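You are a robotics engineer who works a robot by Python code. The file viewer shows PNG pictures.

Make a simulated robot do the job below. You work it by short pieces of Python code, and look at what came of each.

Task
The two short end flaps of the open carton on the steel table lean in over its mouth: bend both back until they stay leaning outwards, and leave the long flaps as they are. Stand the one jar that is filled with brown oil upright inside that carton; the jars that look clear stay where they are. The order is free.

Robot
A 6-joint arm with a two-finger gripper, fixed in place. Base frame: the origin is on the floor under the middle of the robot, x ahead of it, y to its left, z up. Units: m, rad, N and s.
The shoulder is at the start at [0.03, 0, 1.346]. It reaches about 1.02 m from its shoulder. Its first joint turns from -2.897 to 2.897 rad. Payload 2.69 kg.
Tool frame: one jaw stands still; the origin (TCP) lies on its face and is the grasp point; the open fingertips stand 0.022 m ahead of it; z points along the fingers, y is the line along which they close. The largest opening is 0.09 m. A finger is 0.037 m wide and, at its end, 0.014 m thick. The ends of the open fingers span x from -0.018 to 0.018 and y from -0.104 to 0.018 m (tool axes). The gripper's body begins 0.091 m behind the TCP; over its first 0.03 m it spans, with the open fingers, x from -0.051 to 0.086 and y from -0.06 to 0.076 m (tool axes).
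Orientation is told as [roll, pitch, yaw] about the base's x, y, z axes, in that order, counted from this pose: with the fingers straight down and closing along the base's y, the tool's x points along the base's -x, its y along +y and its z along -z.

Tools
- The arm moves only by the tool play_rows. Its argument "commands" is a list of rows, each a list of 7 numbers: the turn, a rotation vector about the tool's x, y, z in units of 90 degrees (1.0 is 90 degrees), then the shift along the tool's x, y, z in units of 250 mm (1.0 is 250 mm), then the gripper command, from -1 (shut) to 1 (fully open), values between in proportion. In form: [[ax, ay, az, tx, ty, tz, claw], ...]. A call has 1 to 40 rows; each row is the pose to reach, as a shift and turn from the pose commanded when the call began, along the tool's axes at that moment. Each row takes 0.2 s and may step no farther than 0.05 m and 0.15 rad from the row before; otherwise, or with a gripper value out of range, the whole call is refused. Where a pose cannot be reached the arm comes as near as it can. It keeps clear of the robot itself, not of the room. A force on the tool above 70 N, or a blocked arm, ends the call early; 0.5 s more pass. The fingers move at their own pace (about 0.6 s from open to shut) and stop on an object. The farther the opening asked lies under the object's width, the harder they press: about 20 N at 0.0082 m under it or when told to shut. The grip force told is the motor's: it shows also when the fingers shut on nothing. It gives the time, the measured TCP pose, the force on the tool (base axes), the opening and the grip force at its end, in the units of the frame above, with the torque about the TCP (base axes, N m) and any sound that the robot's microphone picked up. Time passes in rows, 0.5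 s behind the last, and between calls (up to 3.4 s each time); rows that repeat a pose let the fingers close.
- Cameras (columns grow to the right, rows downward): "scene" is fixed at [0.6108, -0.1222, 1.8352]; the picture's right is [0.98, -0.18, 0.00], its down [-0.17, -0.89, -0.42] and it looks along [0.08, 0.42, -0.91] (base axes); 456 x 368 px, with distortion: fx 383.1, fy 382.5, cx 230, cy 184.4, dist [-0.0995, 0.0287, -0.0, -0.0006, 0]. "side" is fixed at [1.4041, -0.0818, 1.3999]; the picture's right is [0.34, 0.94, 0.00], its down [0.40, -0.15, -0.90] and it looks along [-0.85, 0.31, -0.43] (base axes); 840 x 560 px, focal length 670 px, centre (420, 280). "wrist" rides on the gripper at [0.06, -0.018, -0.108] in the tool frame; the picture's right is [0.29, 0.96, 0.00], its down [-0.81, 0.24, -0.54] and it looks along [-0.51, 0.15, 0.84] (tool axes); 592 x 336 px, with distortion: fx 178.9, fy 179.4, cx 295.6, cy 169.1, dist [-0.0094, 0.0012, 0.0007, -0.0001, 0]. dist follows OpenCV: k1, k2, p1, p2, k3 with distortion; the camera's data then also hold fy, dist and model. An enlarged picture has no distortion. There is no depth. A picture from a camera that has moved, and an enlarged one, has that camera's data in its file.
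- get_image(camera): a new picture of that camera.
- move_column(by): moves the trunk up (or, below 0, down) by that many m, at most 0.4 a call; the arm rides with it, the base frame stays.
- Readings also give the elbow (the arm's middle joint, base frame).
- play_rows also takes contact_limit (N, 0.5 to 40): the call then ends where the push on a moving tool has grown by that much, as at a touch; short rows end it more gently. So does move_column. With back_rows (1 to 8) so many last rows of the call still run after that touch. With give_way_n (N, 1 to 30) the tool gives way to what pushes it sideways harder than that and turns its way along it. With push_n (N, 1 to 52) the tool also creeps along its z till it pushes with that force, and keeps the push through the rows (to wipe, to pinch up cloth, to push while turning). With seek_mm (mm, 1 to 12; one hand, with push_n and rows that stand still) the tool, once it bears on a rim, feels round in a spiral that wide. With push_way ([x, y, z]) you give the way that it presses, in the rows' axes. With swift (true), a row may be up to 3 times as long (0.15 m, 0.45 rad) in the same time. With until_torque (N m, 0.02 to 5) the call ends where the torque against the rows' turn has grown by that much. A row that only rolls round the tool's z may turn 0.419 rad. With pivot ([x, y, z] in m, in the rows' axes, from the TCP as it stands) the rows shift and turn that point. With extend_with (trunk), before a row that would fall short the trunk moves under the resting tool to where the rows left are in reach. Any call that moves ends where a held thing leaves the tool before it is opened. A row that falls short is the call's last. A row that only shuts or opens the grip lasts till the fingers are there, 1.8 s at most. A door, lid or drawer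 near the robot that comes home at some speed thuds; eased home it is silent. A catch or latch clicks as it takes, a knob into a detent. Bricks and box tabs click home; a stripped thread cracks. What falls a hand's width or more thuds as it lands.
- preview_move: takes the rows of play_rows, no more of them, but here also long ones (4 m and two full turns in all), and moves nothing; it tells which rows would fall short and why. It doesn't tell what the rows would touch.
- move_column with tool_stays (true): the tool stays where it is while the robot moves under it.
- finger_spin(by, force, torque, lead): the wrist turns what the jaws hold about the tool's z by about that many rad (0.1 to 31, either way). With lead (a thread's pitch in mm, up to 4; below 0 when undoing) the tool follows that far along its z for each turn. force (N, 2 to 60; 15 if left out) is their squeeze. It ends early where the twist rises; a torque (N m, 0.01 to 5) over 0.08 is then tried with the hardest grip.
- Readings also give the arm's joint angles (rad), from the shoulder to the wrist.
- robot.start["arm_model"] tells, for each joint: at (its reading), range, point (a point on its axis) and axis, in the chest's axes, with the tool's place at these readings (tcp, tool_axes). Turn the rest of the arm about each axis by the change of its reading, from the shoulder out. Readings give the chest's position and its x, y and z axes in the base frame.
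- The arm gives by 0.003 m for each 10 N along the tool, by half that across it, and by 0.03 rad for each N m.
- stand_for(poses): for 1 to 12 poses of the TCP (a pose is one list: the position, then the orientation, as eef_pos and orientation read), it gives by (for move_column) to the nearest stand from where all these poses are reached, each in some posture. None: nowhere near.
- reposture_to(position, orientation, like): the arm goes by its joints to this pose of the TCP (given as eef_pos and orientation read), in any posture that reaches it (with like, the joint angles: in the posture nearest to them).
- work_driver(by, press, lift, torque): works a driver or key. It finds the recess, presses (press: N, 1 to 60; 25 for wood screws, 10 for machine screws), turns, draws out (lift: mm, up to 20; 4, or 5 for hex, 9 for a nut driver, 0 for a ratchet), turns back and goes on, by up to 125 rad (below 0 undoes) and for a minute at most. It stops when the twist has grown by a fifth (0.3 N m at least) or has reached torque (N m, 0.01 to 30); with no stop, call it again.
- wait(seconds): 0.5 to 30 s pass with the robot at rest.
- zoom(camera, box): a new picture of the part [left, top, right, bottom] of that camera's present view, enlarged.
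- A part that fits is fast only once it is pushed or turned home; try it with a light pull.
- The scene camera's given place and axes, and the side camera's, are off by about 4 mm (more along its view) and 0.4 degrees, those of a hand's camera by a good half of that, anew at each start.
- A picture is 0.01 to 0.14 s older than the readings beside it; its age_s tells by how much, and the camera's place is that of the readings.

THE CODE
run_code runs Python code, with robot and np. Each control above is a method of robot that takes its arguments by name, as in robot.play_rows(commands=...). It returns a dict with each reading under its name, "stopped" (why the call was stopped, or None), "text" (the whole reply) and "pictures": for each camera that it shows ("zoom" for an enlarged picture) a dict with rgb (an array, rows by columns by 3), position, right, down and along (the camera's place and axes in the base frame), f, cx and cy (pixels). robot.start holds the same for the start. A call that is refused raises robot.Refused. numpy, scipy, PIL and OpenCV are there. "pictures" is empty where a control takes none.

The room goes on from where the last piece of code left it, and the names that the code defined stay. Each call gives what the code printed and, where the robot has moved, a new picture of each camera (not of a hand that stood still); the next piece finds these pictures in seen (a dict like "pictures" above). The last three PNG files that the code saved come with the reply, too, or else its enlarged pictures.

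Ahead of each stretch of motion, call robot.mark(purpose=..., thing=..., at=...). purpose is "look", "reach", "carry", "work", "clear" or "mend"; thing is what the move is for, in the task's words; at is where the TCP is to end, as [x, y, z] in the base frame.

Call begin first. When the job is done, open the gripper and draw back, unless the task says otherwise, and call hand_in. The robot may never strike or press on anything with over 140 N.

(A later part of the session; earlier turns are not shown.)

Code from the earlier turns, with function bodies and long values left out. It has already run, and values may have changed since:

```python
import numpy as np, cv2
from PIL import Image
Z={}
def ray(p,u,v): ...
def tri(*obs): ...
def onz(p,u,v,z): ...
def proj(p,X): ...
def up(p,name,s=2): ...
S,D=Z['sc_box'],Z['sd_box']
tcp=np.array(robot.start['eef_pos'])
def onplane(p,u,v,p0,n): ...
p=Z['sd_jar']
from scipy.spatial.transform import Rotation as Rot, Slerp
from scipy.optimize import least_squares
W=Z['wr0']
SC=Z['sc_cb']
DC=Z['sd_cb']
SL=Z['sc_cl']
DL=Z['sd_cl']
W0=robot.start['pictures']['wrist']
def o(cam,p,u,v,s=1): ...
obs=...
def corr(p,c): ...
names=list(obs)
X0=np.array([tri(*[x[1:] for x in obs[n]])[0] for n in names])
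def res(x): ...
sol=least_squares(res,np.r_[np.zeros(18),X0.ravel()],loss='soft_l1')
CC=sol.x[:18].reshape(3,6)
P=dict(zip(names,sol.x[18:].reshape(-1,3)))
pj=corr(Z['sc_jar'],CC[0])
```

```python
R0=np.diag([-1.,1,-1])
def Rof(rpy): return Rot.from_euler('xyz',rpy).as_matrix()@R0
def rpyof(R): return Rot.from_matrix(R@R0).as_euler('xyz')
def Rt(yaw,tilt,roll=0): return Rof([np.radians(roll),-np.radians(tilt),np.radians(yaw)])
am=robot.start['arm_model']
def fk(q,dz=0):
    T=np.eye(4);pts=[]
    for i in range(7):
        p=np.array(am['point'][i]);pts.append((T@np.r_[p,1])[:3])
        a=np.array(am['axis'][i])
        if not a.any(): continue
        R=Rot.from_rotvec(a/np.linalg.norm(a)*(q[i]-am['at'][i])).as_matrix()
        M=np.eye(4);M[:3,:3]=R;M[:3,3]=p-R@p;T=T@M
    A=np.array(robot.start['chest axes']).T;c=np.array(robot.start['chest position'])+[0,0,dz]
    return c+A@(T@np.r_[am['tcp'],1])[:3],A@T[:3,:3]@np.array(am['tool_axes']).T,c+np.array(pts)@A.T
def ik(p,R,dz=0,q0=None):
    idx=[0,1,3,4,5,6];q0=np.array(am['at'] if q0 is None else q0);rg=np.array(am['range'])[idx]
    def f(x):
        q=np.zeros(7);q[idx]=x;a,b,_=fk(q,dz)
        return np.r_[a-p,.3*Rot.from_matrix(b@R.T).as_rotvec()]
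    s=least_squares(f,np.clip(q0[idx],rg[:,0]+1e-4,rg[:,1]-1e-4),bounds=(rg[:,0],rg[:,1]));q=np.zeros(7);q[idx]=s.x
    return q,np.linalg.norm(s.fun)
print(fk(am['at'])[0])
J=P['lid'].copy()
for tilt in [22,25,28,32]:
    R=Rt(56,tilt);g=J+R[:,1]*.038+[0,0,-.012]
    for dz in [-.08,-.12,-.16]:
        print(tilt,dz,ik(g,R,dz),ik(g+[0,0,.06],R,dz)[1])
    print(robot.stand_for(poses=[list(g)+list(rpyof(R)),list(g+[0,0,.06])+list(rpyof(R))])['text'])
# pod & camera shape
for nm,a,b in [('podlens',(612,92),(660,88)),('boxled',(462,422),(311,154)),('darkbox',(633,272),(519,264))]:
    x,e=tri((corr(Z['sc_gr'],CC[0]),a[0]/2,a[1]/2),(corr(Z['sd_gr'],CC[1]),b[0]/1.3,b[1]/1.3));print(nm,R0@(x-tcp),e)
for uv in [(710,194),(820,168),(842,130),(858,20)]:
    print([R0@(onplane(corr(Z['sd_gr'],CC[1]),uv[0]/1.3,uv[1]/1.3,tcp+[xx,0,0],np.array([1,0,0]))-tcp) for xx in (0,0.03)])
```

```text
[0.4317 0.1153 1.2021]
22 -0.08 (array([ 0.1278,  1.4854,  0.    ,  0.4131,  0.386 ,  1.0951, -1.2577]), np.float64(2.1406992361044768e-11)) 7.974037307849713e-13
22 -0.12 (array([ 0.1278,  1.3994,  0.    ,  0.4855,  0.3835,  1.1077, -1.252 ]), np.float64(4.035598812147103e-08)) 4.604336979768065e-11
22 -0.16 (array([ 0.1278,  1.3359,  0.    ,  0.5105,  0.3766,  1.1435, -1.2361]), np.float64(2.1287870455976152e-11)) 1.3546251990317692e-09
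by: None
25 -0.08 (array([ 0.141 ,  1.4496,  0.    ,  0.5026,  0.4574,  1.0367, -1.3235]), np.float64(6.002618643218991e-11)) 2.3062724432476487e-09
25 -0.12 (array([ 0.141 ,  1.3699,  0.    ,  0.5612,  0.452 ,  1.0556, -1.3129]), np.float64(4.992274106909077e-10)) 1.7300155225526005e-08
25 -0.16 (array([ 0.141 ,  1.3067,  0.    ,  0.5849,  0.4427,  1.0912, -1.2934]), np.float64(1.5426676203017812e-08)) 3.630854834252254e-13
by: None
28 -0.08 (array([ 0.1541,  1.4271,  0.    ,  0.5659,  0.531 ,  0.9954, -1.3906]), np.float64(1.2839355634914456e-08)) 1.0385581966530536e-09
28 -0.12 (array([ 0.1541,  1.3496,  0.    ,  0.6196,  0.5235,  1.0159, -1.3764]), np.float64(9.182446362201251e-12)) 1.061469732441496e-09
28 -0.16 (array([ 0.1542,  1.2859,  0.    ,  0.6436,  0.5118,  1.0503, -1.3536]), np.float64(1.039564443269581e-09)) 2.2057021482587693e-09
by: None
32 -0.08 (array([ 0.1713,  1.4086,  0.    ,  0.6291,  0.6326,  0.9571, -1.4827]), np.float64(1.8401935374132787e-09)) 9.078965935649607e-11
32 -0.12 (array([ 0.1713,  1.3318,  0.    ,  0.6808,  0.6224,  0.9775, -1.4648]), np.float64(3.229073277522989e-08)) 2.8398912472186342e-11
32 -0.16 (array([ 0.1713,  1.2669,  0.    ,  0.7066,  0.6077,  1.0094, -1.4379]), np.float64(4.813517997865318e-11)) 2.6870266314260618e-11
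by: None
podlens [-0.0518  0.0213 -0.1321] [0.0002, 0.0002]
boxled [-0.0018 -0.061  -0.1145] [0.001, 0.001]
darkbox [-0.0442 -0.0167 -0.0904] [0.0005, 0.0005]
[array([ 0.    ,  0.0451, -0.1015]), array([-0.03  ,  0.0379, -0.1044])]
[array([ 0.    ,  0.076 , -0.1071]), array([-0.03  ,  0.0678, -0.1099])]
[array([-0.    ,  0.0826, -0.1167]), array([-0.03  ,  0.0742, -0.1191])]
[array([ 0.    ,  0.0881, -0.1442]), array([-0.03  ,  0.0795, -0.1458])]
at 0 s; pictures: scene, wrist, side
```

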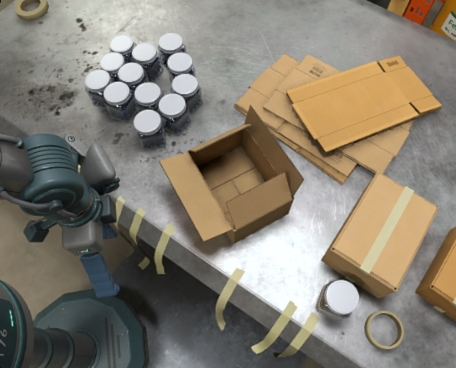

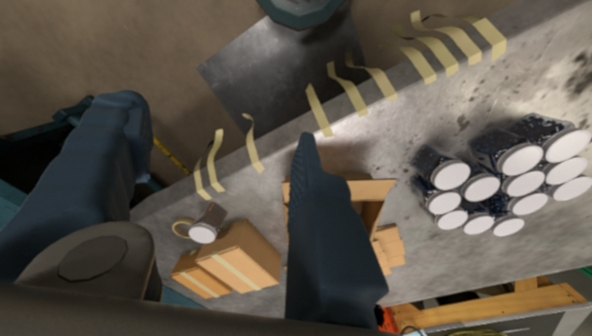

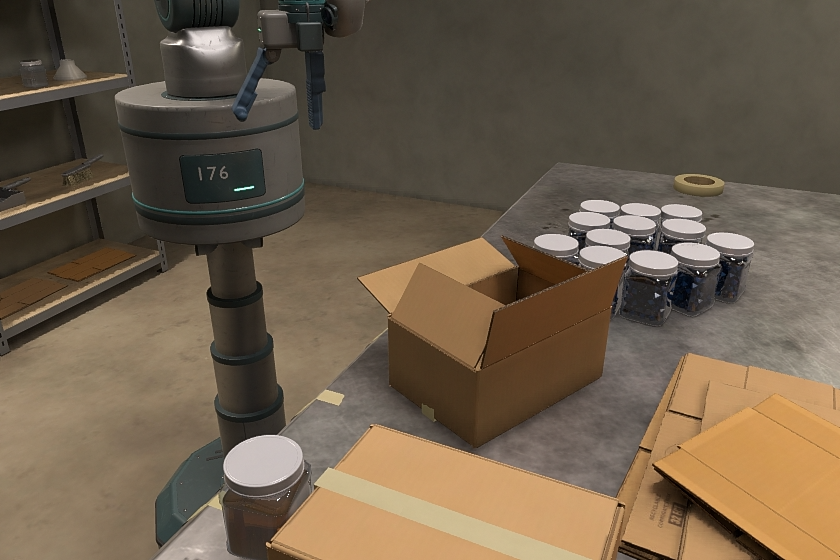

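```python
cmd={'p':np.array(robot.start['eef_pos']),'R':Rof(robot.start['orientation']),'g':1.0}
def row(p,R,g): return [float(x) for x in np.r_[Rot.from_matrix(cmd['R'].T@R).as_rotvec()/(np.pi/2),cmd['R'].T@(p-cmd['p'])/.25,g]]
for yaw,tilt in [(56,22),(56,28),(56,36),(56,45),(20,25),(20,35),(-34,35),(-34,45)]:
    R=Rt(yaw,tilt);g=J+R[:,1]*.038+[0,0,-.012]
    print('##',yaw,tilt,R[:,2],rpyof(R))
    print(robot.preview_move(commands=[row(g,R,1)])['text'])
    print(robot.preview_move(commands=[row(g+[0,0,.15],R,1)])['text'])
    print(robot.stand_for(poses=[list(g)+list(rpyof(R))])['text'])
```

```text
## 56 22 [ 0.2095  0.3106 -0.9272] [ 0.     -0.384   0.9774]
would fall short: row 1 (row 1: the arm is stretched; short by 0.009 m and 0.017 rad; the last pose is in reach with the trunk moved by -0.05 m; with extend_with the robot looks for a place from which the rows are in reach)
every row is in reach
by: None
## 56 28 [ 0.2625  0.3892 -0.8829] [ 0.     -0.4887  0.9774]
every row is in reach
every row is in reach
by: None
## 56 36 [ 0.3287  0.4873 -0.809 ] [-0.     -0.6283  0.9774]
every row is in reach
every row is in reach
by: None
## 56 45 [ 0.3954  0.5862 -0.7071] [ 0.     -0.7854  0.9774]
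every row is in reach
every row is in reach
by: -0.2
## 20 25 [ 0.3971  0.1445 -0.9063] [ 0.     -0.4363  0.3491]
every row is in reach
every row is in reach
by: -0.2
## 20 35 [ 0.539   0.1962 -0.8192] [ 0.     -0.6109  0.3491]
every row is in reach
every row is in reach
by: -0.1
## -34 35 [ 0.4755 -0.3207 -0.8192] [ 0.     -0.6109 -0.5934]
every row is in reach
every row is in reach
by: None
## -34 45 [ 0.5862 -0.3954 -0.7071] [ 0.     -0.7854 -0.5934]
every row is in reach
every row is in reach
by: -0.2
at 0 s; pictures: scene, wrist, side
```

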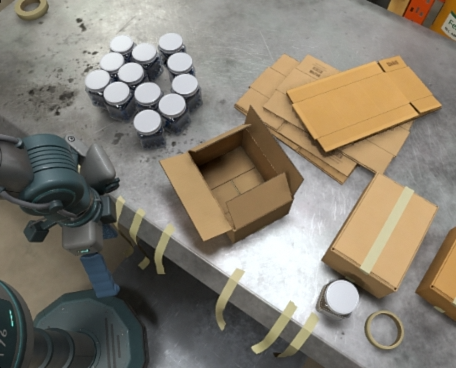

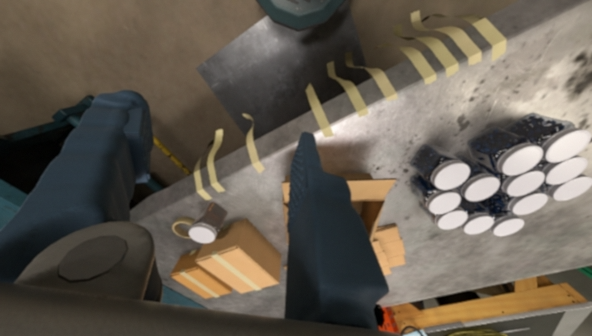

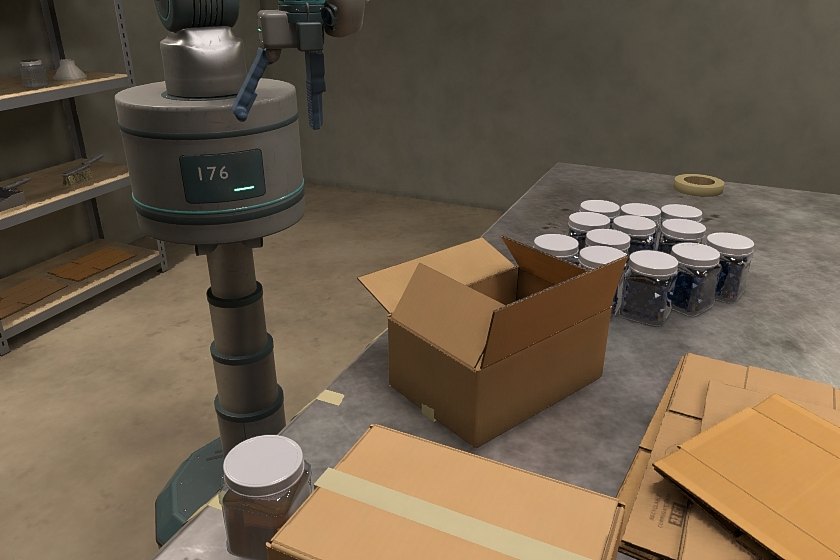

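```python
from scipy.spatial import cKDTree
ang=np.radians(18.8);U=np.array([np.cos(ang),np.sin(ang),0]);V=np.array([-np.sin(ang),np.cos(ang),0]);EZ=np.array([0,0,1.])
C=(P['rnR']+P['rfL'])/2;C[2]=0
def loc(x): return np.array([(x-C)@U,(x-C)@V,x[2]])
def wor(u,v,z): return C+u*U+v*V+z*EZ
print(C)
for n in names[:11]+['j1','j2','j3','cb1']: print(n,loc(P[n]))
def quad(a,b,c,h=.003):
    a,b,c=map(np.array,(a,b,c));n=int(np.linalg.norm(b-a)/h)+2;m=int(np.linalg.norm(c-a)/h)+2
    return (a+np.linspace(0,1,n)[:,None,None]*(b-a)+np.linspace(0,1,m)[None,:,None]*(c-a)).reshape(-1,3)
hw,hl,zr=.081,.118,.983
nf,ff,lL,lR=loc(P['nfL']),loc(P['ffL']),loc(P['lLn']),loc(P['lRn'])
cl=np.vstack([quad(wor(-hw,-hl,.872),wor(hw,-hl,.872),wor(-hw,-hl,zr)),quad(wor(-hw,hl,.872),wor(hw,hl,.872),wor(-hw,hl,zr)),
 quad(wor(-hw,-hl,.872),wor(-hw,hl,.872),wor(-hw,-hl,zr)),quad(wor(hw,-hl,.872),wor(hw,hl,.872),wor(hw,-hl,zr)),
 quad(wor(-.079,-hl,zr),wor(.079,-hl,zr),wor(-.079,nf[1],nf[2])),quad(wor(-.079,hl,zr),wor(.079,hl,zr),wor(-.079,ff[1],ff[2])),
 quad(wor(-hw,-hl,zr),wor(-hw,hl,zr),wor(lL[0],-hl,lL[2])),quad(wor(hw,-hl,zr),wor(hw,hl,zr),wor(lR[0],-hl,lR[2]))])
tree=cKDTree(cl)
def boxpts(lo,hi,h=.006):
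    g=np.stack(np.meshgrid(*[np.linspace(a,b,int((b-a)/h)+2) for a,b in zip(lo,hi)],indexing='ij'),-1).reshape(-1,3)
    return g[(np.isclose(g,lo)|np.isclose(g,hi)).any(1)]
def mfinger(deg):
    # deg: lean of the finger outward (31 = fully open)
    b=boxpts([-.02,-.019,0],[.018,.003,.092]);R=Rot.from_euler('x',deg,degrees=True).as_matrix()
    return b@R.T+[0,-.05,-.083]
camR=np.array([[.29,.96,0],[-.81,.24,-.54],[-.51,.15,.84]])
parts={'fix':boxpts([-.018,0,-.091],[.018,.018,.022]),'body':boxpts([-.026,-.062,-.14],[.026,.025,-.091]),
'dark':boxpts([-.051,-.02,-.13],[-.025,.02,-.09]),'pod':boxpts([-.045,.025,-.19],[.025,.08,-.104]),
'cam':boxpts([-.015,-.015,-.028],[.015,.015,0])@camR+[.06,-.018,-.108],'wrist':boxpts([-.055,-.055,-.29],[.055,.055,-.16],.012)}
jarp=boxpts([-.037,-.037,-.098],[.037,.037,0],.004);jarp=jarp[np.hypot(jarp[:,0],jarp[:,1])<.047]
def clear(u,v,yaw,tilt,zs=np.arange(0,.19,.015)):
    R=Rt(yaw,tilt);out={}
    for dz in zs:
        top=wor(u,v,.977+dz);t=top+R[:,1]*.037+[0,0,-.012]+.004*np.array([np.cos(np.radians(yaw)),np.sin(np.radians(yaw)),0])
        for k,pp in list(parts.items())+[('mov',mfinger(31))]:
            out[k]=min(out.get(k,1),tree.query(pp@R.T+t,distance_upper_bound=.05)[0].min())
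        out['jar']=min(out.get('jar',1),tree.query(jarp[::3]@Rot.from_euler('z',yaw,degrees=True).as_matrix().T+top,distance_upper_bound=.05)[0].min())
    return out
for yaw in [10,19,30,40,50,60,75,90,109]:
    best=max(((min(clear(u,v,yaw,22,[0,.03,.09]).values()),u,v) for u in (-.024,-.012,0,.012) for v in (-.018,-.012,-.006,0,.006,.012)))
    print(yaw,np.array(best),{k:round(float(x),3) for k,x in clear(best[1],best[2],yaw,22).items()})
```

```text
[0.7092 0.2918 0.    ]
nfL [-0.0785 -0.0748  1.0476]
ffL [-0.0787  0.0755  1.0468]
lLn [-0.1605 -0.1182  1.0083]
lLf [-0.1606  0.1179  1.0089]
lRn [ 0.0988 -0.117   1.0638]
lRf [0.0992 0.1185 1.0635]
rnL [-0.0847 -0.1215  0.9812]
rnR [ 0.0834 -0.1209  0.982 ]
rfL [-0.0834  0.1209  0.9843]
bnL [-0.0854 -0.1221  0.8727]
bnR [ 0.0856 -0.1223  0.8741]
j1 [-0.1348  0.2697  0.97  ]
j2 [-0.0515  0.2869  0.9697]
j3 [0.012  0.3339 0.9704]
cb1 [ 0.0918 -0.2737  0.9835]
10 [ 0.0054 -0.024   0.    ] {'fix': 0.015, 'body': 0.006, 'dark': 0.021, 'pod': 0.005, 'cam': 0.031, 'wrist': 1.0, 'mov': 0.001, 'jar': 0.017}
19 [ 0.0068 -0.024   0.    ] {'fix': 0.02, 'body': 0.014, 'dark': 0.022, 'pod': 0.007, 'cam': 0.029, 'wrist': 1.0, 'mov': 0.001, 'jar': 0.02}
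30 [ 0.0104 -0.024   0.006 ] {'fix': 0.01, 'body': 0.014, 'dark': 0.019, 'pod': 0.012, 'cam': 0.028, 'wrist': 1.0, 'mov': 0.003, 'jar': 0.016}
40 [ 0.0106 -0.024   0.    ] {'fix': 0.015, 'body': 0.023, 'dark': 0.026, 'pod': 0.018, 'cam': 0.028, 'wrist': 1.0, 'mov': 0.002, 'jar': 0.013}
50 [0.0119 0.012  0.    ] {'fix': 0.015, 'body': 0.023, 'dark': 0.027, 'pod': 0.012, 'cam': 0.014, 'wrist': 0.045, 'mov': 0.002, 'jar': 0.024}
60 [ 0.0138 -0.012   0.    ] {'fix': 0.015, 'body': 0.018, 'dark': 0.03, 'pod': 0.026, 'cam': 0.013, 'wrist': 0.046, 'mov': 0.005, 'jar': 0.022}
75 [ 0.0011 -0.012   0.012 ] {'fix': 0.01, 'body': 0.024, 'dark': 0.027, 'pod': 0.033, 'cam': 0.001, 'wrist': 0.045, 'mov': 0.02, 'jar': 0.019}
90 [ 0.0056 -0.012  -0.006 ] {'fix': 0.01, 'body': 0.006, 'dark': 1.0, 'pod': 0.035, 'cam': 0.006, 'wrist': 0.05, 'mov': 0.015, 'jar': 0.026}
109 [ 0.0105 -0.012  -0.006 ] {'fix': 0.014, 'body': 0.011, 'dark': 1.0, 'pod': 0.011, 'cam': 0.014, 'wrist': 1.0, 'mov': 0.016, 'jar': 0.032}
at 0 s; pictures: none, as the robot has not moved
```

```python
from scipy.interpolate import PchipInterpolator
def plan(wps,step=.04,astep=.12,ramp=3):
    """wps: list of (p,R,g); smooth path from the commanded pose, eased at both ends"""
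    ps=[cmd['p']]+[np.array(w[0]) for w in wps];Rs=[cmd['R']]+[w[1] for w in wps];gs=[cmd['g']]+[w[2] for w in wps]
    st=[(w[3] if len(w)>3 else step) for w in wps]
    d=[max(np.linalg.norm(ps[i+1]-ps[i])/st[i],Rot.from_matrix(Rs[i].T@Rs[i+1]).magnitude()/astep,1e-3) for i in range(len(wps))]
    s=np.r_[0,np.cumsum(d)]
    f=PchipInterpolator(s,np.c_[ps,[Rot.from_matrix(Rs[0].T@R).as_rotvec() for R in Rs],gs])
    n=int(np.ceil(s[-1]+ramp-1));w=np.array([min(1,(i+1)/ramp,(n-i)/ramp) for i in range(n)])
    t=np.cumsum(w)/w.sum()*s[-1]
    return [(x[:3],Rs[0]@Rot.from_rotvec(x[3:6]).as_matrix(),float(np.clip(x[6],-1,1))) for x in f(np.minimum(t,s[-1]))]
def run(poses,**kw):
    r=robot.play_rows(commands=[row(*x) for x in poses],**kw)
    if r['stopped']: cmd.update(p=np.array(r['eef_pos']),R=Rof(r['orientation']),g=poses[-1][2])
    else: cmd.update(p=poses[-1][0],R=poses[-1][1],g=poses[-1][2])
    print(r['text']);print('cmd',cmd['p'],rpyof(cmd['R']));return r
RG=Rt(56,22);FW=np.array([np.cos(np.radians(56)),np.sin(np.radians(56)),0])
G=J+RG[:,1]*.042+[0,0,-.012]+.004*FW
pre=G+[0,0,.06]-.012*FW
robot.mark(purpose='reach',thing='jar filled with brown oil',at=list(map(float,G)))
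r=robot.move_column(by=-.10);print(r['text'])
cmd['p']=cmd['p']+[0,0,-.10]
ps=plan([(np.array([.76,-.015,1.085]),Rt(50,20),1),(pre,RG,1)])
print(len(ps));pv=robot.preview_move(commands=[row(*x) for x in ps])['text'];print(pv)
if 'every row' in pv: r=run(ps)
```

```text
time: 1.8
eef_pos: [0.4302, 0.1112, 1.1035]
orientation: [0.002, -0.002, 0.002]
wrist_force: [0.0, 0.5, -0.3]
moment: [0.01, 0.01, -0.01]
opening: 0.0899
grip_force: 0.0
joint angles: [-0.279, 0.319, 0.0, 2.19, -0.003, 0.632, 0.279]
elbow: [0.1887, 0.0473, 1.62]
trunk travel left (down, up): [-0.315, 0.225]
chest position: [-0.0025, -0.0029, 1.2475]
chest axes: [[1.0, 0.0, 0.0016], [0.0, 1.0, 0.0034], [-0.0016, -0.0034, 1.0]]
14
every row is in reach
time: 5.1
eef_pos: [0.8403, -0.029, 1.0175]
orientation: [0.002, -0.38, 0.975]
wrist_force: [0.7, 0.7, -0.3]
moment: [-0.01, -0.03, 0.01]
opening: 0.0899
grip_force: 0.0
joint angles: [0.126, 1.288, 0.0, 0.611, 0.379, 1.096, -1.253]
elbow: [0.4289, -0.0497, 1.3213]
joints allow a turn about the tool's z of: [4.189, -1.745]
trunk travel left (down, up): [-0.315, 0.225]
chest position: [0.0011, -0.0053, 1.246]
chest axes: [[1.0, 0.0, -0.0004], [0.0, 1.0, 0.0046], [0.0004, -0.0046, 1.0]]
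cmd [ 0.84   -0.028   1.0177] [ 0.     -0.384   0.9774]
at 5 s; pictures: scene, wrist, side
```

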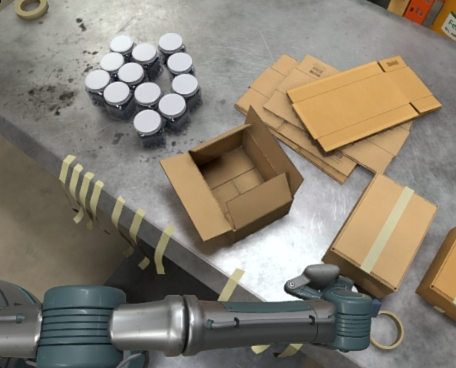

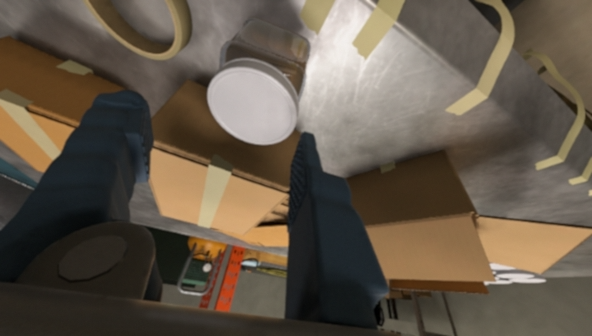

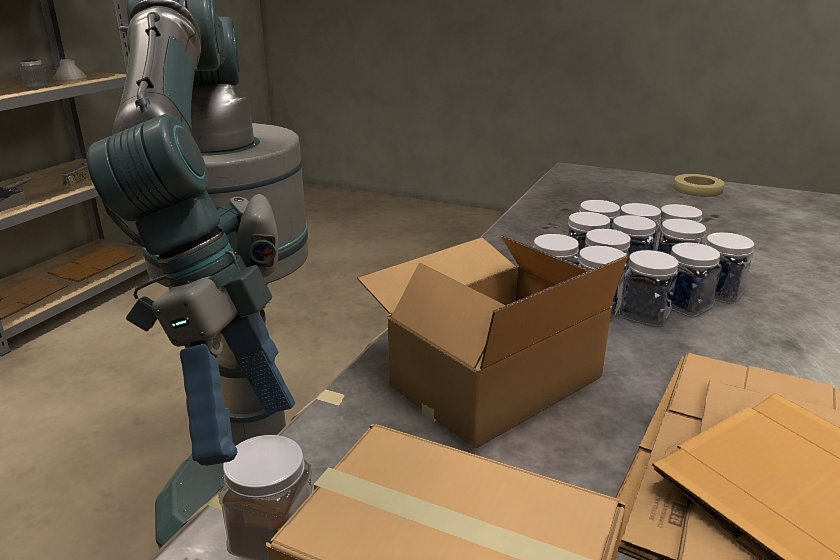

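```python
def over(p,name,lines,s=2):
    im=cv2.resize(p['rgb'],None,fx=s,fy=s,interpolation=cv2.INTER_CUBIC)
    for L in lines:
        uv=(proj(p,np.array(L))+.5)*s-.5
        cv2.polylines(im,[np.round(uv).astype(np.int32)],False,(255,0,0),1,cv2.LINE_AA)
    Image.fromarray(im).save(name)
th=np.linspace(0,2*np.pi,60);circ=lambda c,r_:c+r_*np.c_[np.cos(th),np.sin(th),0*th]
w1=robot.zoom(camera='wrist',box=[130,5,390,160])['pictures']['zoom']
d1=robot.zoom(camera='side',box=[150,330,380,520])['pictures']['zoom']
pe,Re=np.array(r['eef_pos']),Rof(r['orientation'])
face=np.array([[-.018,0,-.045],[-.018,0,.022],[.018,0,.022],[.018,0,-.045]])@Re.T+pe
sq=[J+[0,0,-.09]+.036*(a*FW+b*RG[:,1]) for a,b in [(1,1),(1,-1),(-1,-1),(-1,1),(1,1)]]
over(w1,'a.png',[circ(J,.037),face,sq]);over(corr(d1,CC[1]),'b.png',[circ(J,.037),face],1.4)
```

```text
at 5 s; pictures: a.png, b.png
```

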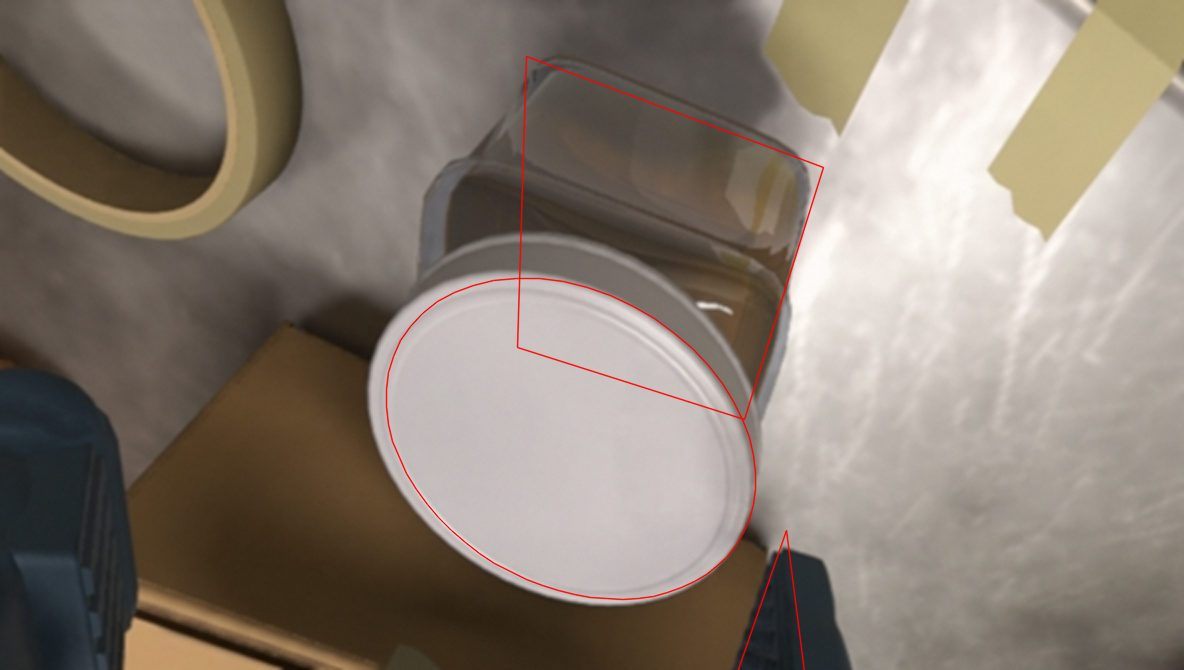

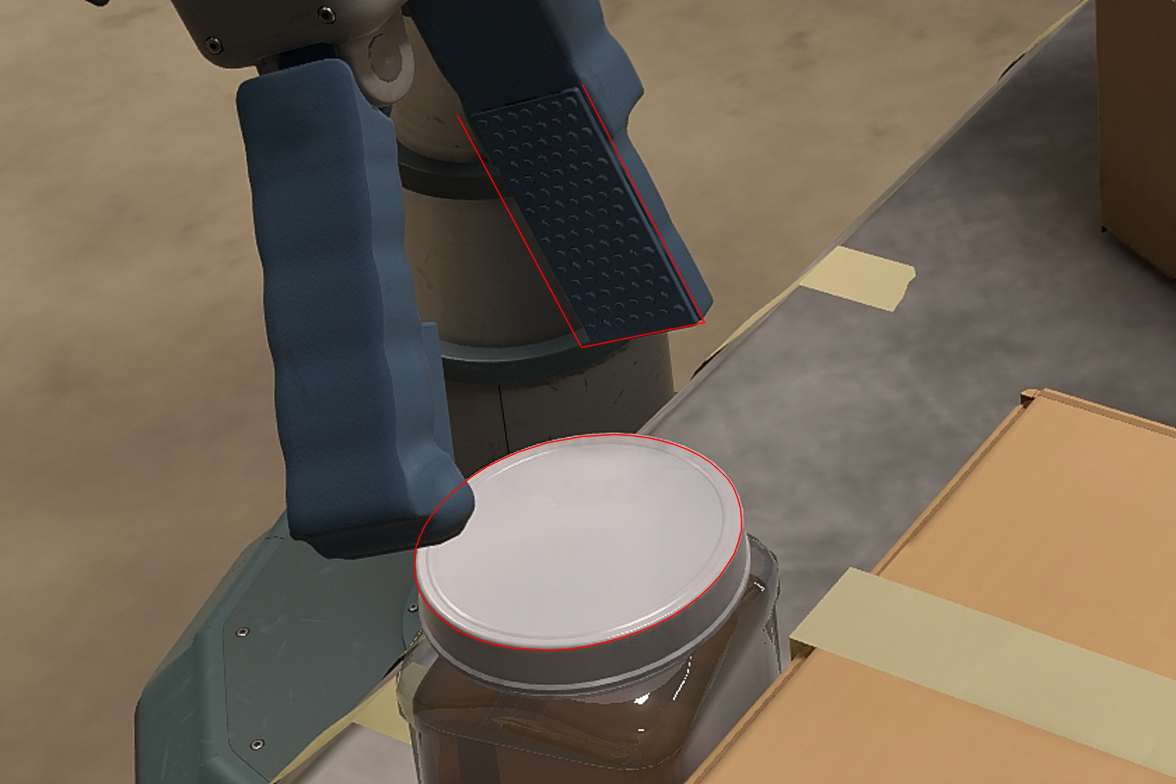

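```python
G=J+RG[:,1]*.0385+[0,0,-.013]+.003*FW
robot.mark(purpose='reach',thing='jar filled with brown oil',at=list(map(float,G)))
ps=plan([(G+RG[:,1]*.0035+[0,0,.018]-.003*FW,RG,1,.018),(G,RG,1,.008)],ramp=2)
ps+=[(G,RG,.75),(G,RG,.5),(G,RG,-1)]
r=run(ps)
d1=robot.zoom(camera='side',box=[160,380,380,560])['pictures']['zoom']
```

```text
time: 8.1
eef_pos: [0.8498, -0.0211, 0.9568]
orientation: [0.0, -0.381, 0.978]
wrist_force: [-0.8, 0.4, 0.7]
mean force: [0.34, 0.47, 0.8]
moment: [-0.08, -0.02, 0.03]
opening: 0.0803
grip_force: 18.8
joint angles: [0.115, 1.45, 0.0, 0.433, 0.375, 1.105, -1.239]
elbow: [0.4341, -0.0459, 1.2552]
joints allow a turn about the tool's z of: [4.189, -1.745]
trunk travel left (down, up): [-0.315, 0.225]
chest position: [0.0009, -0.0051, 1.246]
chest axes: [[1.0, 0.0, -0.0003], [0.0, 1.0, 0.0045], [0.0003, -0.0045, 1.0]]
cmd [ 0.8491 -0.0208  0.9567] [ 0.     -0.384   0.9774]
at 8 s; pictures: scene, wrist, side, 059_zoom.png
```

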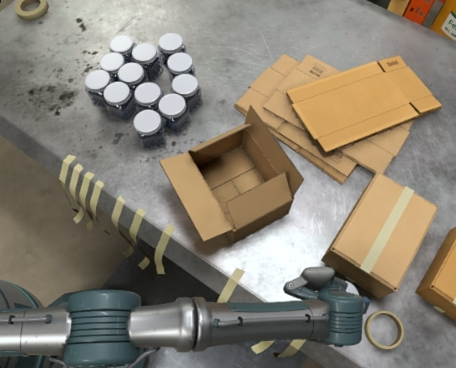

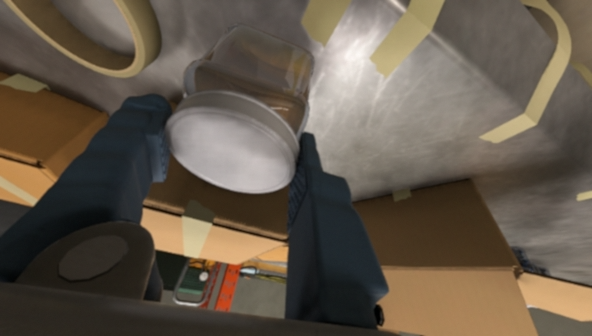

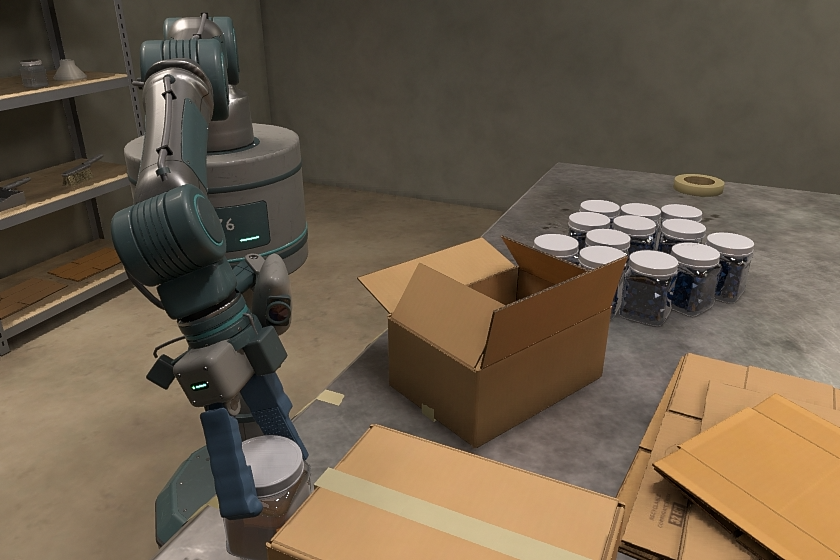

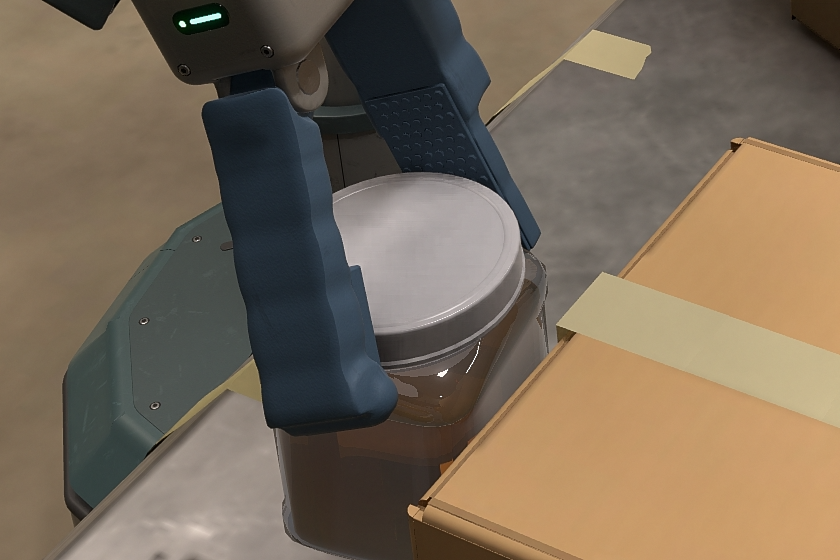

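```python
off=G-J   # TCP from the lid's centre
wa=robot.zoom(camera='wrist',box=[110,10,370,210])['pictures']['zoom']
robot.mark(purpose='carry',thing='jar filled with brown oil',at=list(map(float,wor(-.012,0,.977)+off)))
r=run(plan([(G+[0,0,.02]-.003*FW,RG,-1,.008)],ramp=2))
wb=robot.zoom(camera='wrist',box=[110,10,370,210])['pictures']['zoom']
d1=robot.zoom(camera='side',box=[160,380,380,560])['pictures']['zoom']
Image.fromarray(np.vstack([wa['rgb'],wb['rgb']])).save('a.png');up(d1,'b.png',1)
```

```text
time: 9.7
eef_pos: [0.8496, -0.0222, 0.9763]
orientation: [0.004, -0.383, 0.976]
wrist_force: [-0.3, 0.0, -4.2]
moment: [0.1, 0.06, 0.01]
opening: 0.0803
grip_force: 19.8
joint angles: [0.119, 1.401, 0.0, 0.485, 0.377, 1.108, -1.243]
elbow: [0.4372, -0.0471, 1.276]
joints allow a turn about the tool's z of: [4.189, -1.745]
trunk travel left (down, up): [-0.315, 0.225]
chest position: [0.0016, -0.0053, 1.2459]
chest axes: [[1.0, 0.0, -0.0008], [0.0, 1.0, 0.0047], [0.0008, -0.0047, 1.0]]
cmd [ 0.8474 -0.0233  0.9767] [ 0.     -0.384   0.9774]
at 10 s; pictures: scene, wrist, side, a.png, b.png
```

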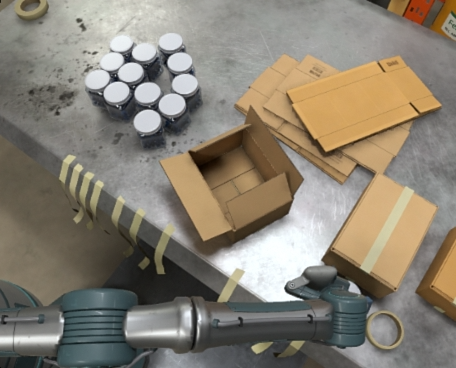

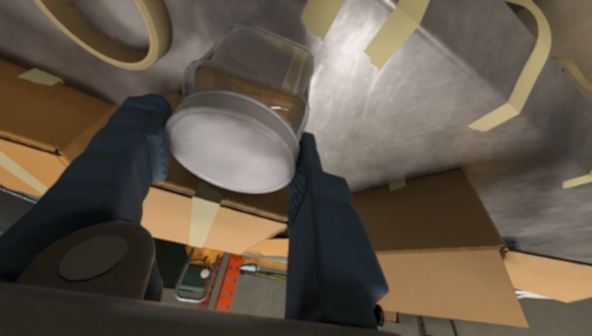

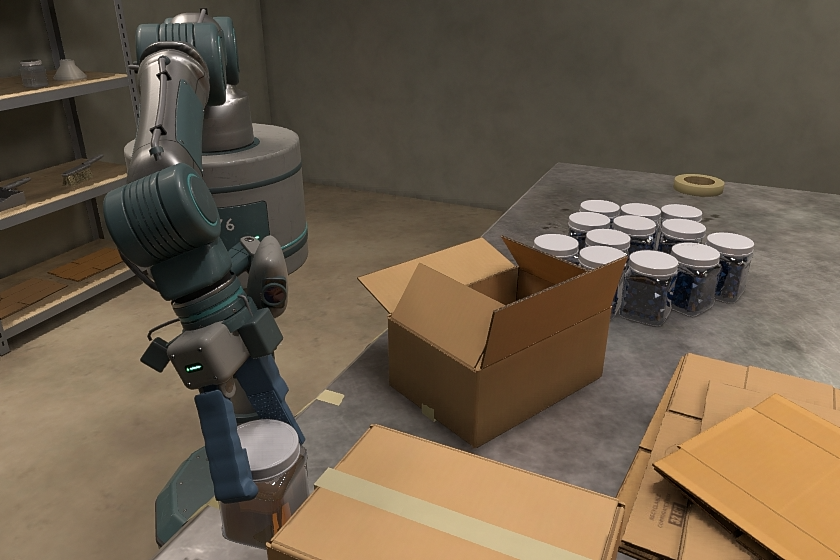

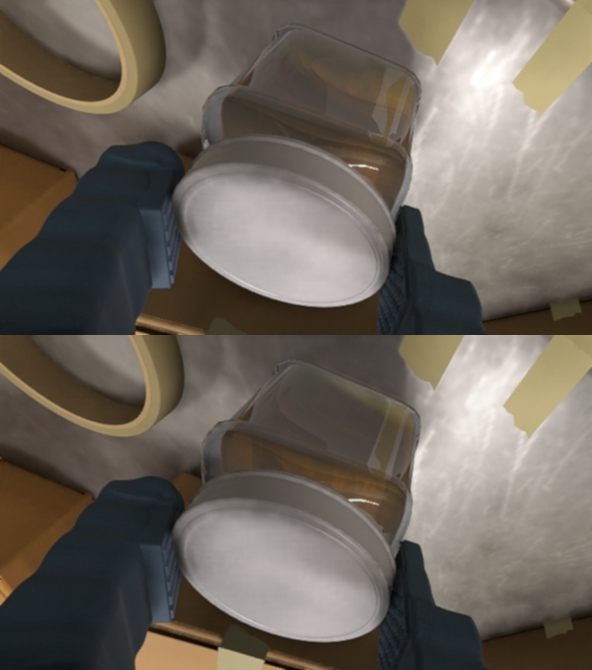

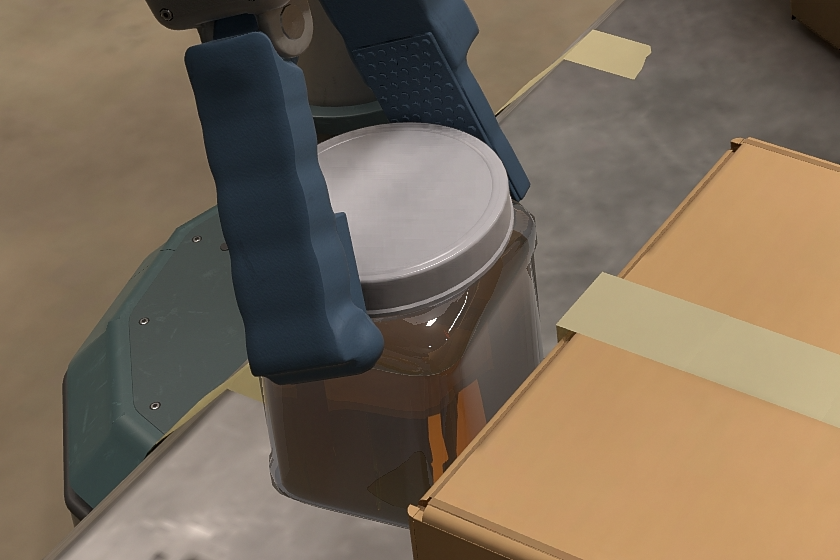

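```python
def mfinger(deg):
    b=np.vstack([boxpts([-.018,-.019,0],[.018,.003,.092]),boxpts([-.027,-.015,.075],[-.018,.003,.094])]);R=Rot.from_euler('x',deg,degrees=True).as_matrix()
    return b@R.T+[0,-.05,-.083]
def clr(t,R,deg,jar=None,tr=None):
    tr=tr or tree;out={}
    for k,pp in list(parts.items())+[('mov',mfinger(deg))]: out[k]=round(float(min(.05,tr.query(pp@R.T+t,distance_upper_bound=.05)[0].min())),3)
    if jar is not None: out['jar']=round(float(min(.05,tr.query(jarp[::3]@Rot.from_euler('z',56,degrees=True).as_matrix().T+jar,distance_upper_bound=.05)[0].min())),3)
    return out
for z,v in [(1.15,.011),(1.11,.011),(1.08,.011),(1.06,.011),(1.04,.011),(1.02,.009),(1.0,.005),(.985,.001),(.977,0)]:
    top=wor(-.004,v,z);print(z,clr(top+off,RG,25,top))
print(loc(J))
T=lambda u,v,z:wor(u,v,z)+off
ps=plan([(T(.035,-.365,1.07),RG,-1,.028),(T(.015,-.28,1.165),RG,-1,.032),(T(0,-.13,1.192),RG,-1,.032),(T(-.004,-.02,1.185),RG,-1,.03),(T(-.004,.011,1.165),RG,-1,.025)],ramp=4)
print(len(ps),min(min(clr(p,R,25,p-off).values()) for p,R,g in ps));pv=robot.preview_move(commands=[row(*x) for x in ps])['text'];print(pv)
if 'every row' in pv: r=run(ps)
```

```text
1.15 {'fix': 0.05, 'body': 0.05, 'dark': 0.05, 'pod': 0.05, 'cam': 0.05, 'wrist': 0.05, 'mov': 0.05, 'jar': 0.023}
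1.11 {'fix': 0.032, 'body': 0.05, 'dark': 0.05, 'pod': 0.05, 'cam': 0.05, 'wrist': 0.05, 'mov': 0.05, 'jar': 0.02}
1.08 {'fix': 0.007, 'body': 0.05, 'dark': 0.05, 'pod': 0.05, 'cam': 0.05, 'wrist': 0.05, 'mov': 0.03, 'jar': 0.02}
1.06 {'fix': 0.006, 'body': 0.05, 'dark': 0.05, 'pod': 0.05, 'cam': 0.05, 'wrist': 0.05, 'mov': 0.022, 'jar': 0.02}
1.04 {'fix': 0.011, 'body': 0.05, 'dark': 0.05, 'pod': 0.05, 'cam': 0.05, 'wrist': 0.05, 'mov': 0.025, 'jar': 0.022}
1.02 {'fix': 0.017, 'body': 0.047, 'dark': 0.05, 'pod': 0.05, 'cam': 0.038, 'wrist': 0.05, 'mov': 0.026, 'jar': 0.032}
1.0 {'fix': 0.026, 'body': 0.031, 'dark': 0.043, 'pod': 0.041, 'cam': 0.023, 'wrist': 0.05, 'mov': 0.025, 'jar': 0.032}
0.985 {'fix': 0.025, 'body': 0.023, 'dark': 0.033, 'pod': 0.028, 'cam': 0.016, 'wrist': 0.05, 'mov': 0.023, 'jar': 0.031}
0.977 {'fix': 0.023, 'body': 0.02, 'dark': 0.027, 'pod': 0.021, 'cam': 0.016, 'wrist': 0.044, 'mov': 0.024, 'jar': 0.031}
[ 0.0525 -0.3734  0.9697]
20 0.03
every row is in reach
time: 15.0
eef_pos: [0.6733, 0.3265, 1.1509]
orientation: [0.006, -0.382, 0.977]
wrist_force: [-0.4, 0.2, -2.6]
moment: [0.08, 0.12, 0.03]
opening: 0.08
grip_force: 19.7
joint angles: [-0.407, 0.74, 0.0, 1.342, 0.298, 0.761, -0.757]
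elbow: [0.3078, 0.1185, 1.5203]
joints allow a turn about the tool's z of: [3.665, -2.269]
trunk travel left (down, up): [-0.315, 0.225]
chest position: [-0.0003, -0.0026, 1.2453]
chest axes: [[1.0, 0.0, 0.0004], [0.0, 1.0, 0.0028], [-0.0004, -0.0028, 1.0]]
cmd [0.6716 0.3249 1.152 ] [ 0.     -0.384   0.9774]
at 15 s; pictures: scene, wrist, side
```

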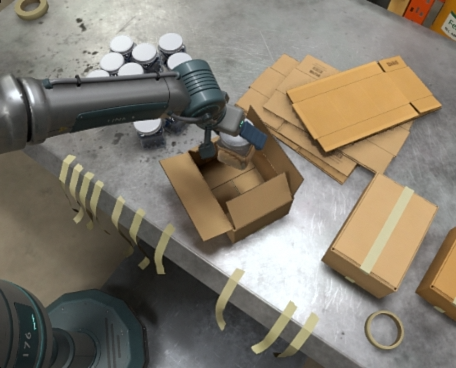

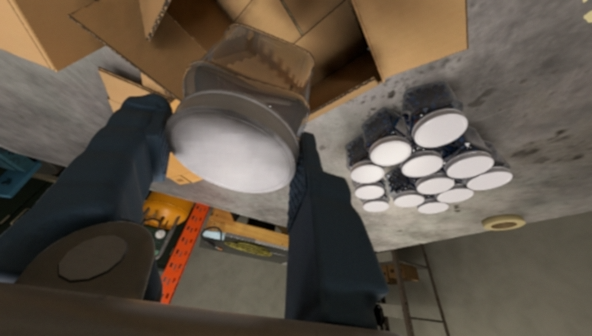

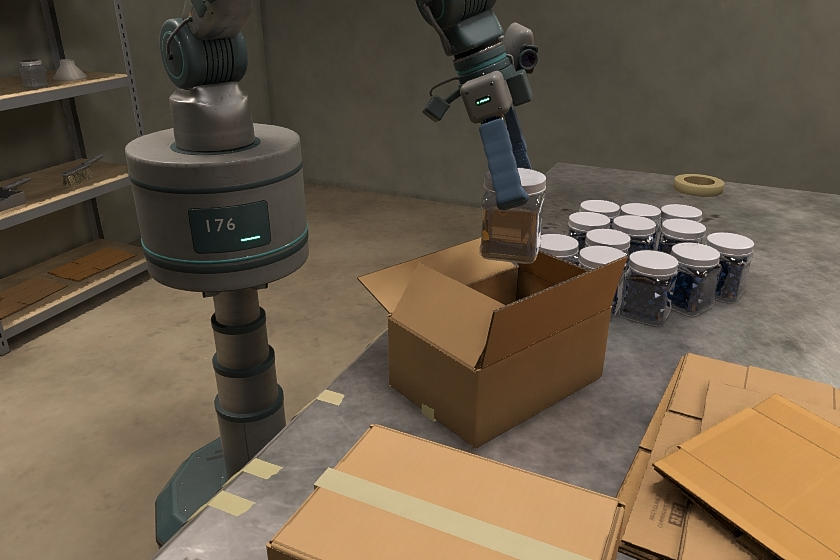

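```python
ps=plan([(T(-.006,-.001,1.11),RG,-1,.025),(T(-.006,-.002,1.04),RG,-1,.025),(T(-.006,-.001,.992),RG,-1,.018)],ramp=3)
for p,R,g in ps: print(round(p[2],3),clr(p+[.0017,.0016,-.001],R,25,p-off))
r=run(ps)
r=run(plan([(T(-.006,-.001,.969),RG,-1,.0025)],ramp=1),contact_limit=3)
print('lid',loc(np.array(r['eef_pos'])-off))
```

```text
1.144 {'fix': 0.05, 'body': 0.05, 'dark': 0.05, 'pod': 0.05, 'cam': 0.05, 'wrist': 0.05, 'mov': 0.05, 'jar': 0.027}
1.129 {'fix': 0.05, 'body': 0.05, 'dark': 0.05, 'pod': 0.05, 'cam': 0.05, 'wrist': 0.05, 'mov': 0.05, 'jar': 0.027}
1.105 {'fix': 0.043, 'body': 0.05, 'dark': 0.05, 'pod': 0.05, 'cam': 0.05, 'wrist': 0.05, 'mov': 0.05, 'jar': 0.03}
1.081 {'fix': 0.024, 'body': 0.05, 'dark': 0.05, 'pod': 0.05, 'cam': 0.05, 'wrist': 0.05, 'mov': 0.034, 'jar': 0.029}
1.055 {'fix': 0.016, 'body': 0.05, 'dark': 0.05, 'pod': 0.05, 'cam': 0.05, 'wrist': 0.05, 'mov': 0.012, 'jar': 0.028}
1.032 {'fix': 0.021, 'body': 0.05, 'dark': 0.05, 'pod': 0.05, 'cam': 0.05, 'wrist': 0.05, 'mov': 0.012, 'jar': 0.03}
1.012 {'fix': 0.026, 'body': 0.044, 'dark': 0.05, 'pod': 0.05, 'cam': 0.035, 'wrist': 0.05, 'mov': 0.015, 'jar': 0.03}
0.994 {'fix': 0.03, 'body': 0.03, 'dark': 0.05, 'pod': 0.048, 'cam': 0.022, 'wrist': 0.05, 'mov': 0.019, 'jar': 0.03}
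0.984 {'fix': 0.029, 'body': 0.025, 'dark': 0.043, 'pod': 0.038, 'cam': 0.017, 'wrist': 0.05, 'mov': 0.021, 'jar': 0.03}
0.979 {'fix': 0.027, 'body': 0.023, 'dark': 0.039, 'pod': 0.034, 'cam': 0.016, 'wrist': 0.05, 'mov': 0.022, 'jar': 0.03}
time: 17.5
eef_pos: [0.6742, 0.3117, 0.9775]
orientation: [0.006, -0.382, 0.977]
wrist_force: [-0.7, 0.1, -2.4]
moment: [0.06, 0.09, 0.02]
opening: 0.08
grip_force: 19.6
joint angles: [-0.386, 0.97, 0.0, 1.412, 0.466, 0.485, -0.979]
elbow: [0.3627, 0.1358, 1.4449]
joints allow a turn about the tool's z of: [4.014, -1.92]
trunk travel left (down, up): [-0.315, 0.225]
chest position: [-0.0002, -0.0026, 1.2453]
chest axes: [[1.0, 0.0, 0.0003], [0.0, 1.0, 0.0028], [-0.0003, -0.0028, 1.0]]
cmd [0.6736 0.3129 0.979 ] [ 0.     -0.384   0.9774]
time: 19.7
eef_pos: [0.6752, 0.3134, 0.962]
orientation: [0.001, -0.381, 0.978]
wrist_force: [-0.5, 0.2, -1.0]
moment: [-0.03, -0.01, -0.02]
opening: 0.08
grip_force: 18.8
joint angles: [-0.387, 0.998, 0.0, 1.405, 0.478, 0.466, -0.991]
elbow: [0.3643, 0.1403, 1.4324]
joints allow a turn about the tool's z of: [4.014, -1.92]
trunk travel left (down, up): [-0.315, 0.225]
chest position: [-0.0004, -0.0026, 1.2453]
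chest axes: [[1.0, 0.0, 0.0005], [0.0, 1.0, 0.0028], [-0.0005, -0.0028, 1.0]]
stopped in row 9: the force on the tool changed by as much as was asked; the commanded pose now lies on the row's line, as far along as the tool got
cmd [0.6752 0.3134 0.962 ] [ 0.001 -0.381  0.978]
lid [-0.0043 -0.001   0.975 ]
at 20 s; pictures: scene, wrist, side
```

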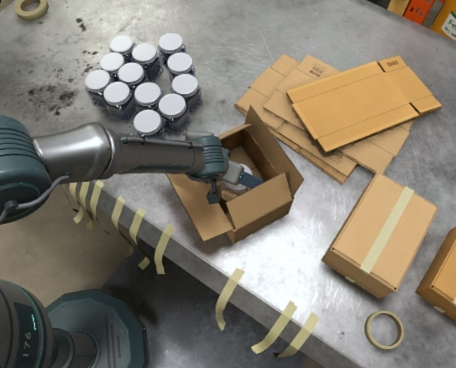

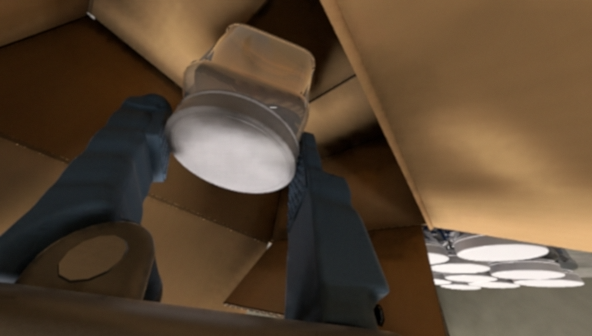

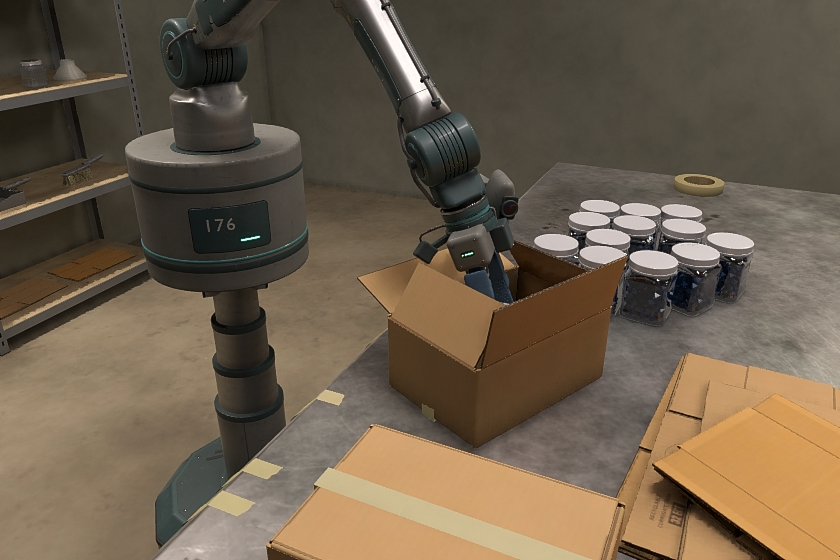

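```python
p0=cmd['p'].copy();R1=cmd['R'].copy()
YAW=18.8
pf=wor(-.012,.045,1.052);RF=Rt(YAW,3,8)
print(RF[:,2]@V)
robot.mark(purpose='clear',thing='jar filled with brown oil',at=list(map(float,pf)))
cmd['g']=.75
s=R1[:,1]*.003
first=[(p0,R1,.93),(p0+s*.4,R1,.93)]
save=dict(cmd);cmd.update(p=first[-1][0],g=.93)
ps=first+plan([(p0+s+[0,0,.008],R1,.93,.008),(p0+s*1.4+[0,0,.035],R1,.93,.016),(p0+s*2+[0,0,.055],Rt(51,19,1),.4,.014),(pf,RF,-1,.015)],ramp=2)
cmd.update(save)
for p,R,g in ps: print(loc(p),round(g,2),clr(p,R,31*g))
r=run(ps)
d1=robot.zoom(camera='side',box=[400,130,640,330])['pictures']['zoom']
```

```text
0.13917310096006547
[-0.0252  0.0315  0.962 ] 0.93 {'fix': 0.022, 'body': 0.019, 'dark': 0.027, 'pod': 0.019, 'cam': 0.016, 'wrist': 0.043, 'mov': 0.023}
[-0.0259  0.0324  0.962 ] 0.93 {'fix': 0.021, 'body': 0.02, 'dark': 0.026, 'pod': 0.02, 'cam': 0.017, 'wrist': 0.043, 'mov': 0.024}
[-0.0265  0.0332  0.9649] 0.93 {'fix': 0.021, 'body': 0.021, 'dark': 0.027, 'pod': 0.022, 'cam': 0.017, 'wrist': 0.046, 'mov': 0.024}
[-0.0272  0.0341  0.9746] 0.93 {'fix': 0.024, 'body': 0.024, 'dark': 0.035, 'pod': 0.031, 'cam': 0.018, 'wrist': 0.05, 'mov': 0.023}
[-0.0276  0.0346  0.9906] 0.93 {'fix': 0.028, 'body': 0.031, 'dark': 0.048, 'pod': 0.046, 'cam': 0.024, 'wrist': 0.05, 'mov': 0.02}
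[-0.0283  0.0353  1.0052] 0.8 {'fix': 0.023, 'body': 0.042, 'dark': 0.05, 'pod': 0.05, 'cam': 0.035, 'wrist': 0.05, 'mov': 0.02}
[-0.0288  0.0363  1.0173] 0.39 {'fix': 0.019, 'body': 0.05, 'dark': 0.05, 'pod': 0.05, 'cam': 0.05, 'wrist': 0.05, 'mov': 0.028}
[-0.028   0.0373  1.0262] 0.1 {'fix': 0.017, 'body': 0.05, 'dark': 0.05, 'pod': 0.05, 'cam': 0.05, 'wrist': 0.05, 'mov': 0.036}
[-0.0263  0.0386  1.0345] -0.19 {'fix': 0.015, 'body': 0.05, 'dark': 0.05, 'pod': 0.05, 'cam': 0.05, 'wrist': 0.05, 'mov': 0.044}
[-0.0235  0.0402  1.0418] -0.45 {'fix': 0.013, 'body': 0.05, 'dark': 0.05, 'pod': 0.05, 'cam': 0.05, 'wrist': 0.05, 'mov': 0.05}
[-0.0197  0.042   1.0475] -0.69 {'fix': 0.012, 'body': 0.05, 'dark': 0.05, 'pod': 0.05, 'cam': 0.05, 'wrist': 0.05, 'mov': 0.041}
[-0.0148  0.044   1.0511] -0.9 {'fix': 0.011, 'body': 0.05, 'dark': 0.05, 'pod': 0.05, 'cam': 0.05, 'wrist': 0.05, 'mov': 0.034}
[-0.012  0.045  1.052] -1.0 {'fix': 0.011, 'body': 0.05, 'dark': 0.05, 'pod': 0.05, 'cam': 0.05, 'wrist': 0.05, 'mov': 0.032}
time: 23.0
eef_pos: [0.6823, 0.3319, 1.0533]
orientation: [0.142, -0.052, 0.325]
wrist_force: [-0.1, -0.6, -0.4]
moment: [-0.02, 0.03, 0.01]
opening: 0.0001
grip_force: 15.8
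joint angles: [-0.429, 1.021, 0.0, 1.028, 0.155, 1.031, 0.024]
elbow: [0.3633, 0.1545, 1.423]
joints allow a turn about the tool's z of: [2.967, -2.967]
trunk travel left (down, up): [-0.315, 0.225]
chest position: [-0.0002, -0.0025, 1.2453]
chest axes: [[1.0, 0.0, 0.0004], [0.0, 1.0, 0.0027], [-0.0004, -0.0027, 1.0]]
cmd [0.6833 0.3305 1.052 ] [ 0.1396 -0.0524  0.3281]
at 23 s; pictures: scene, wrist, side, 073_zoom.png
```

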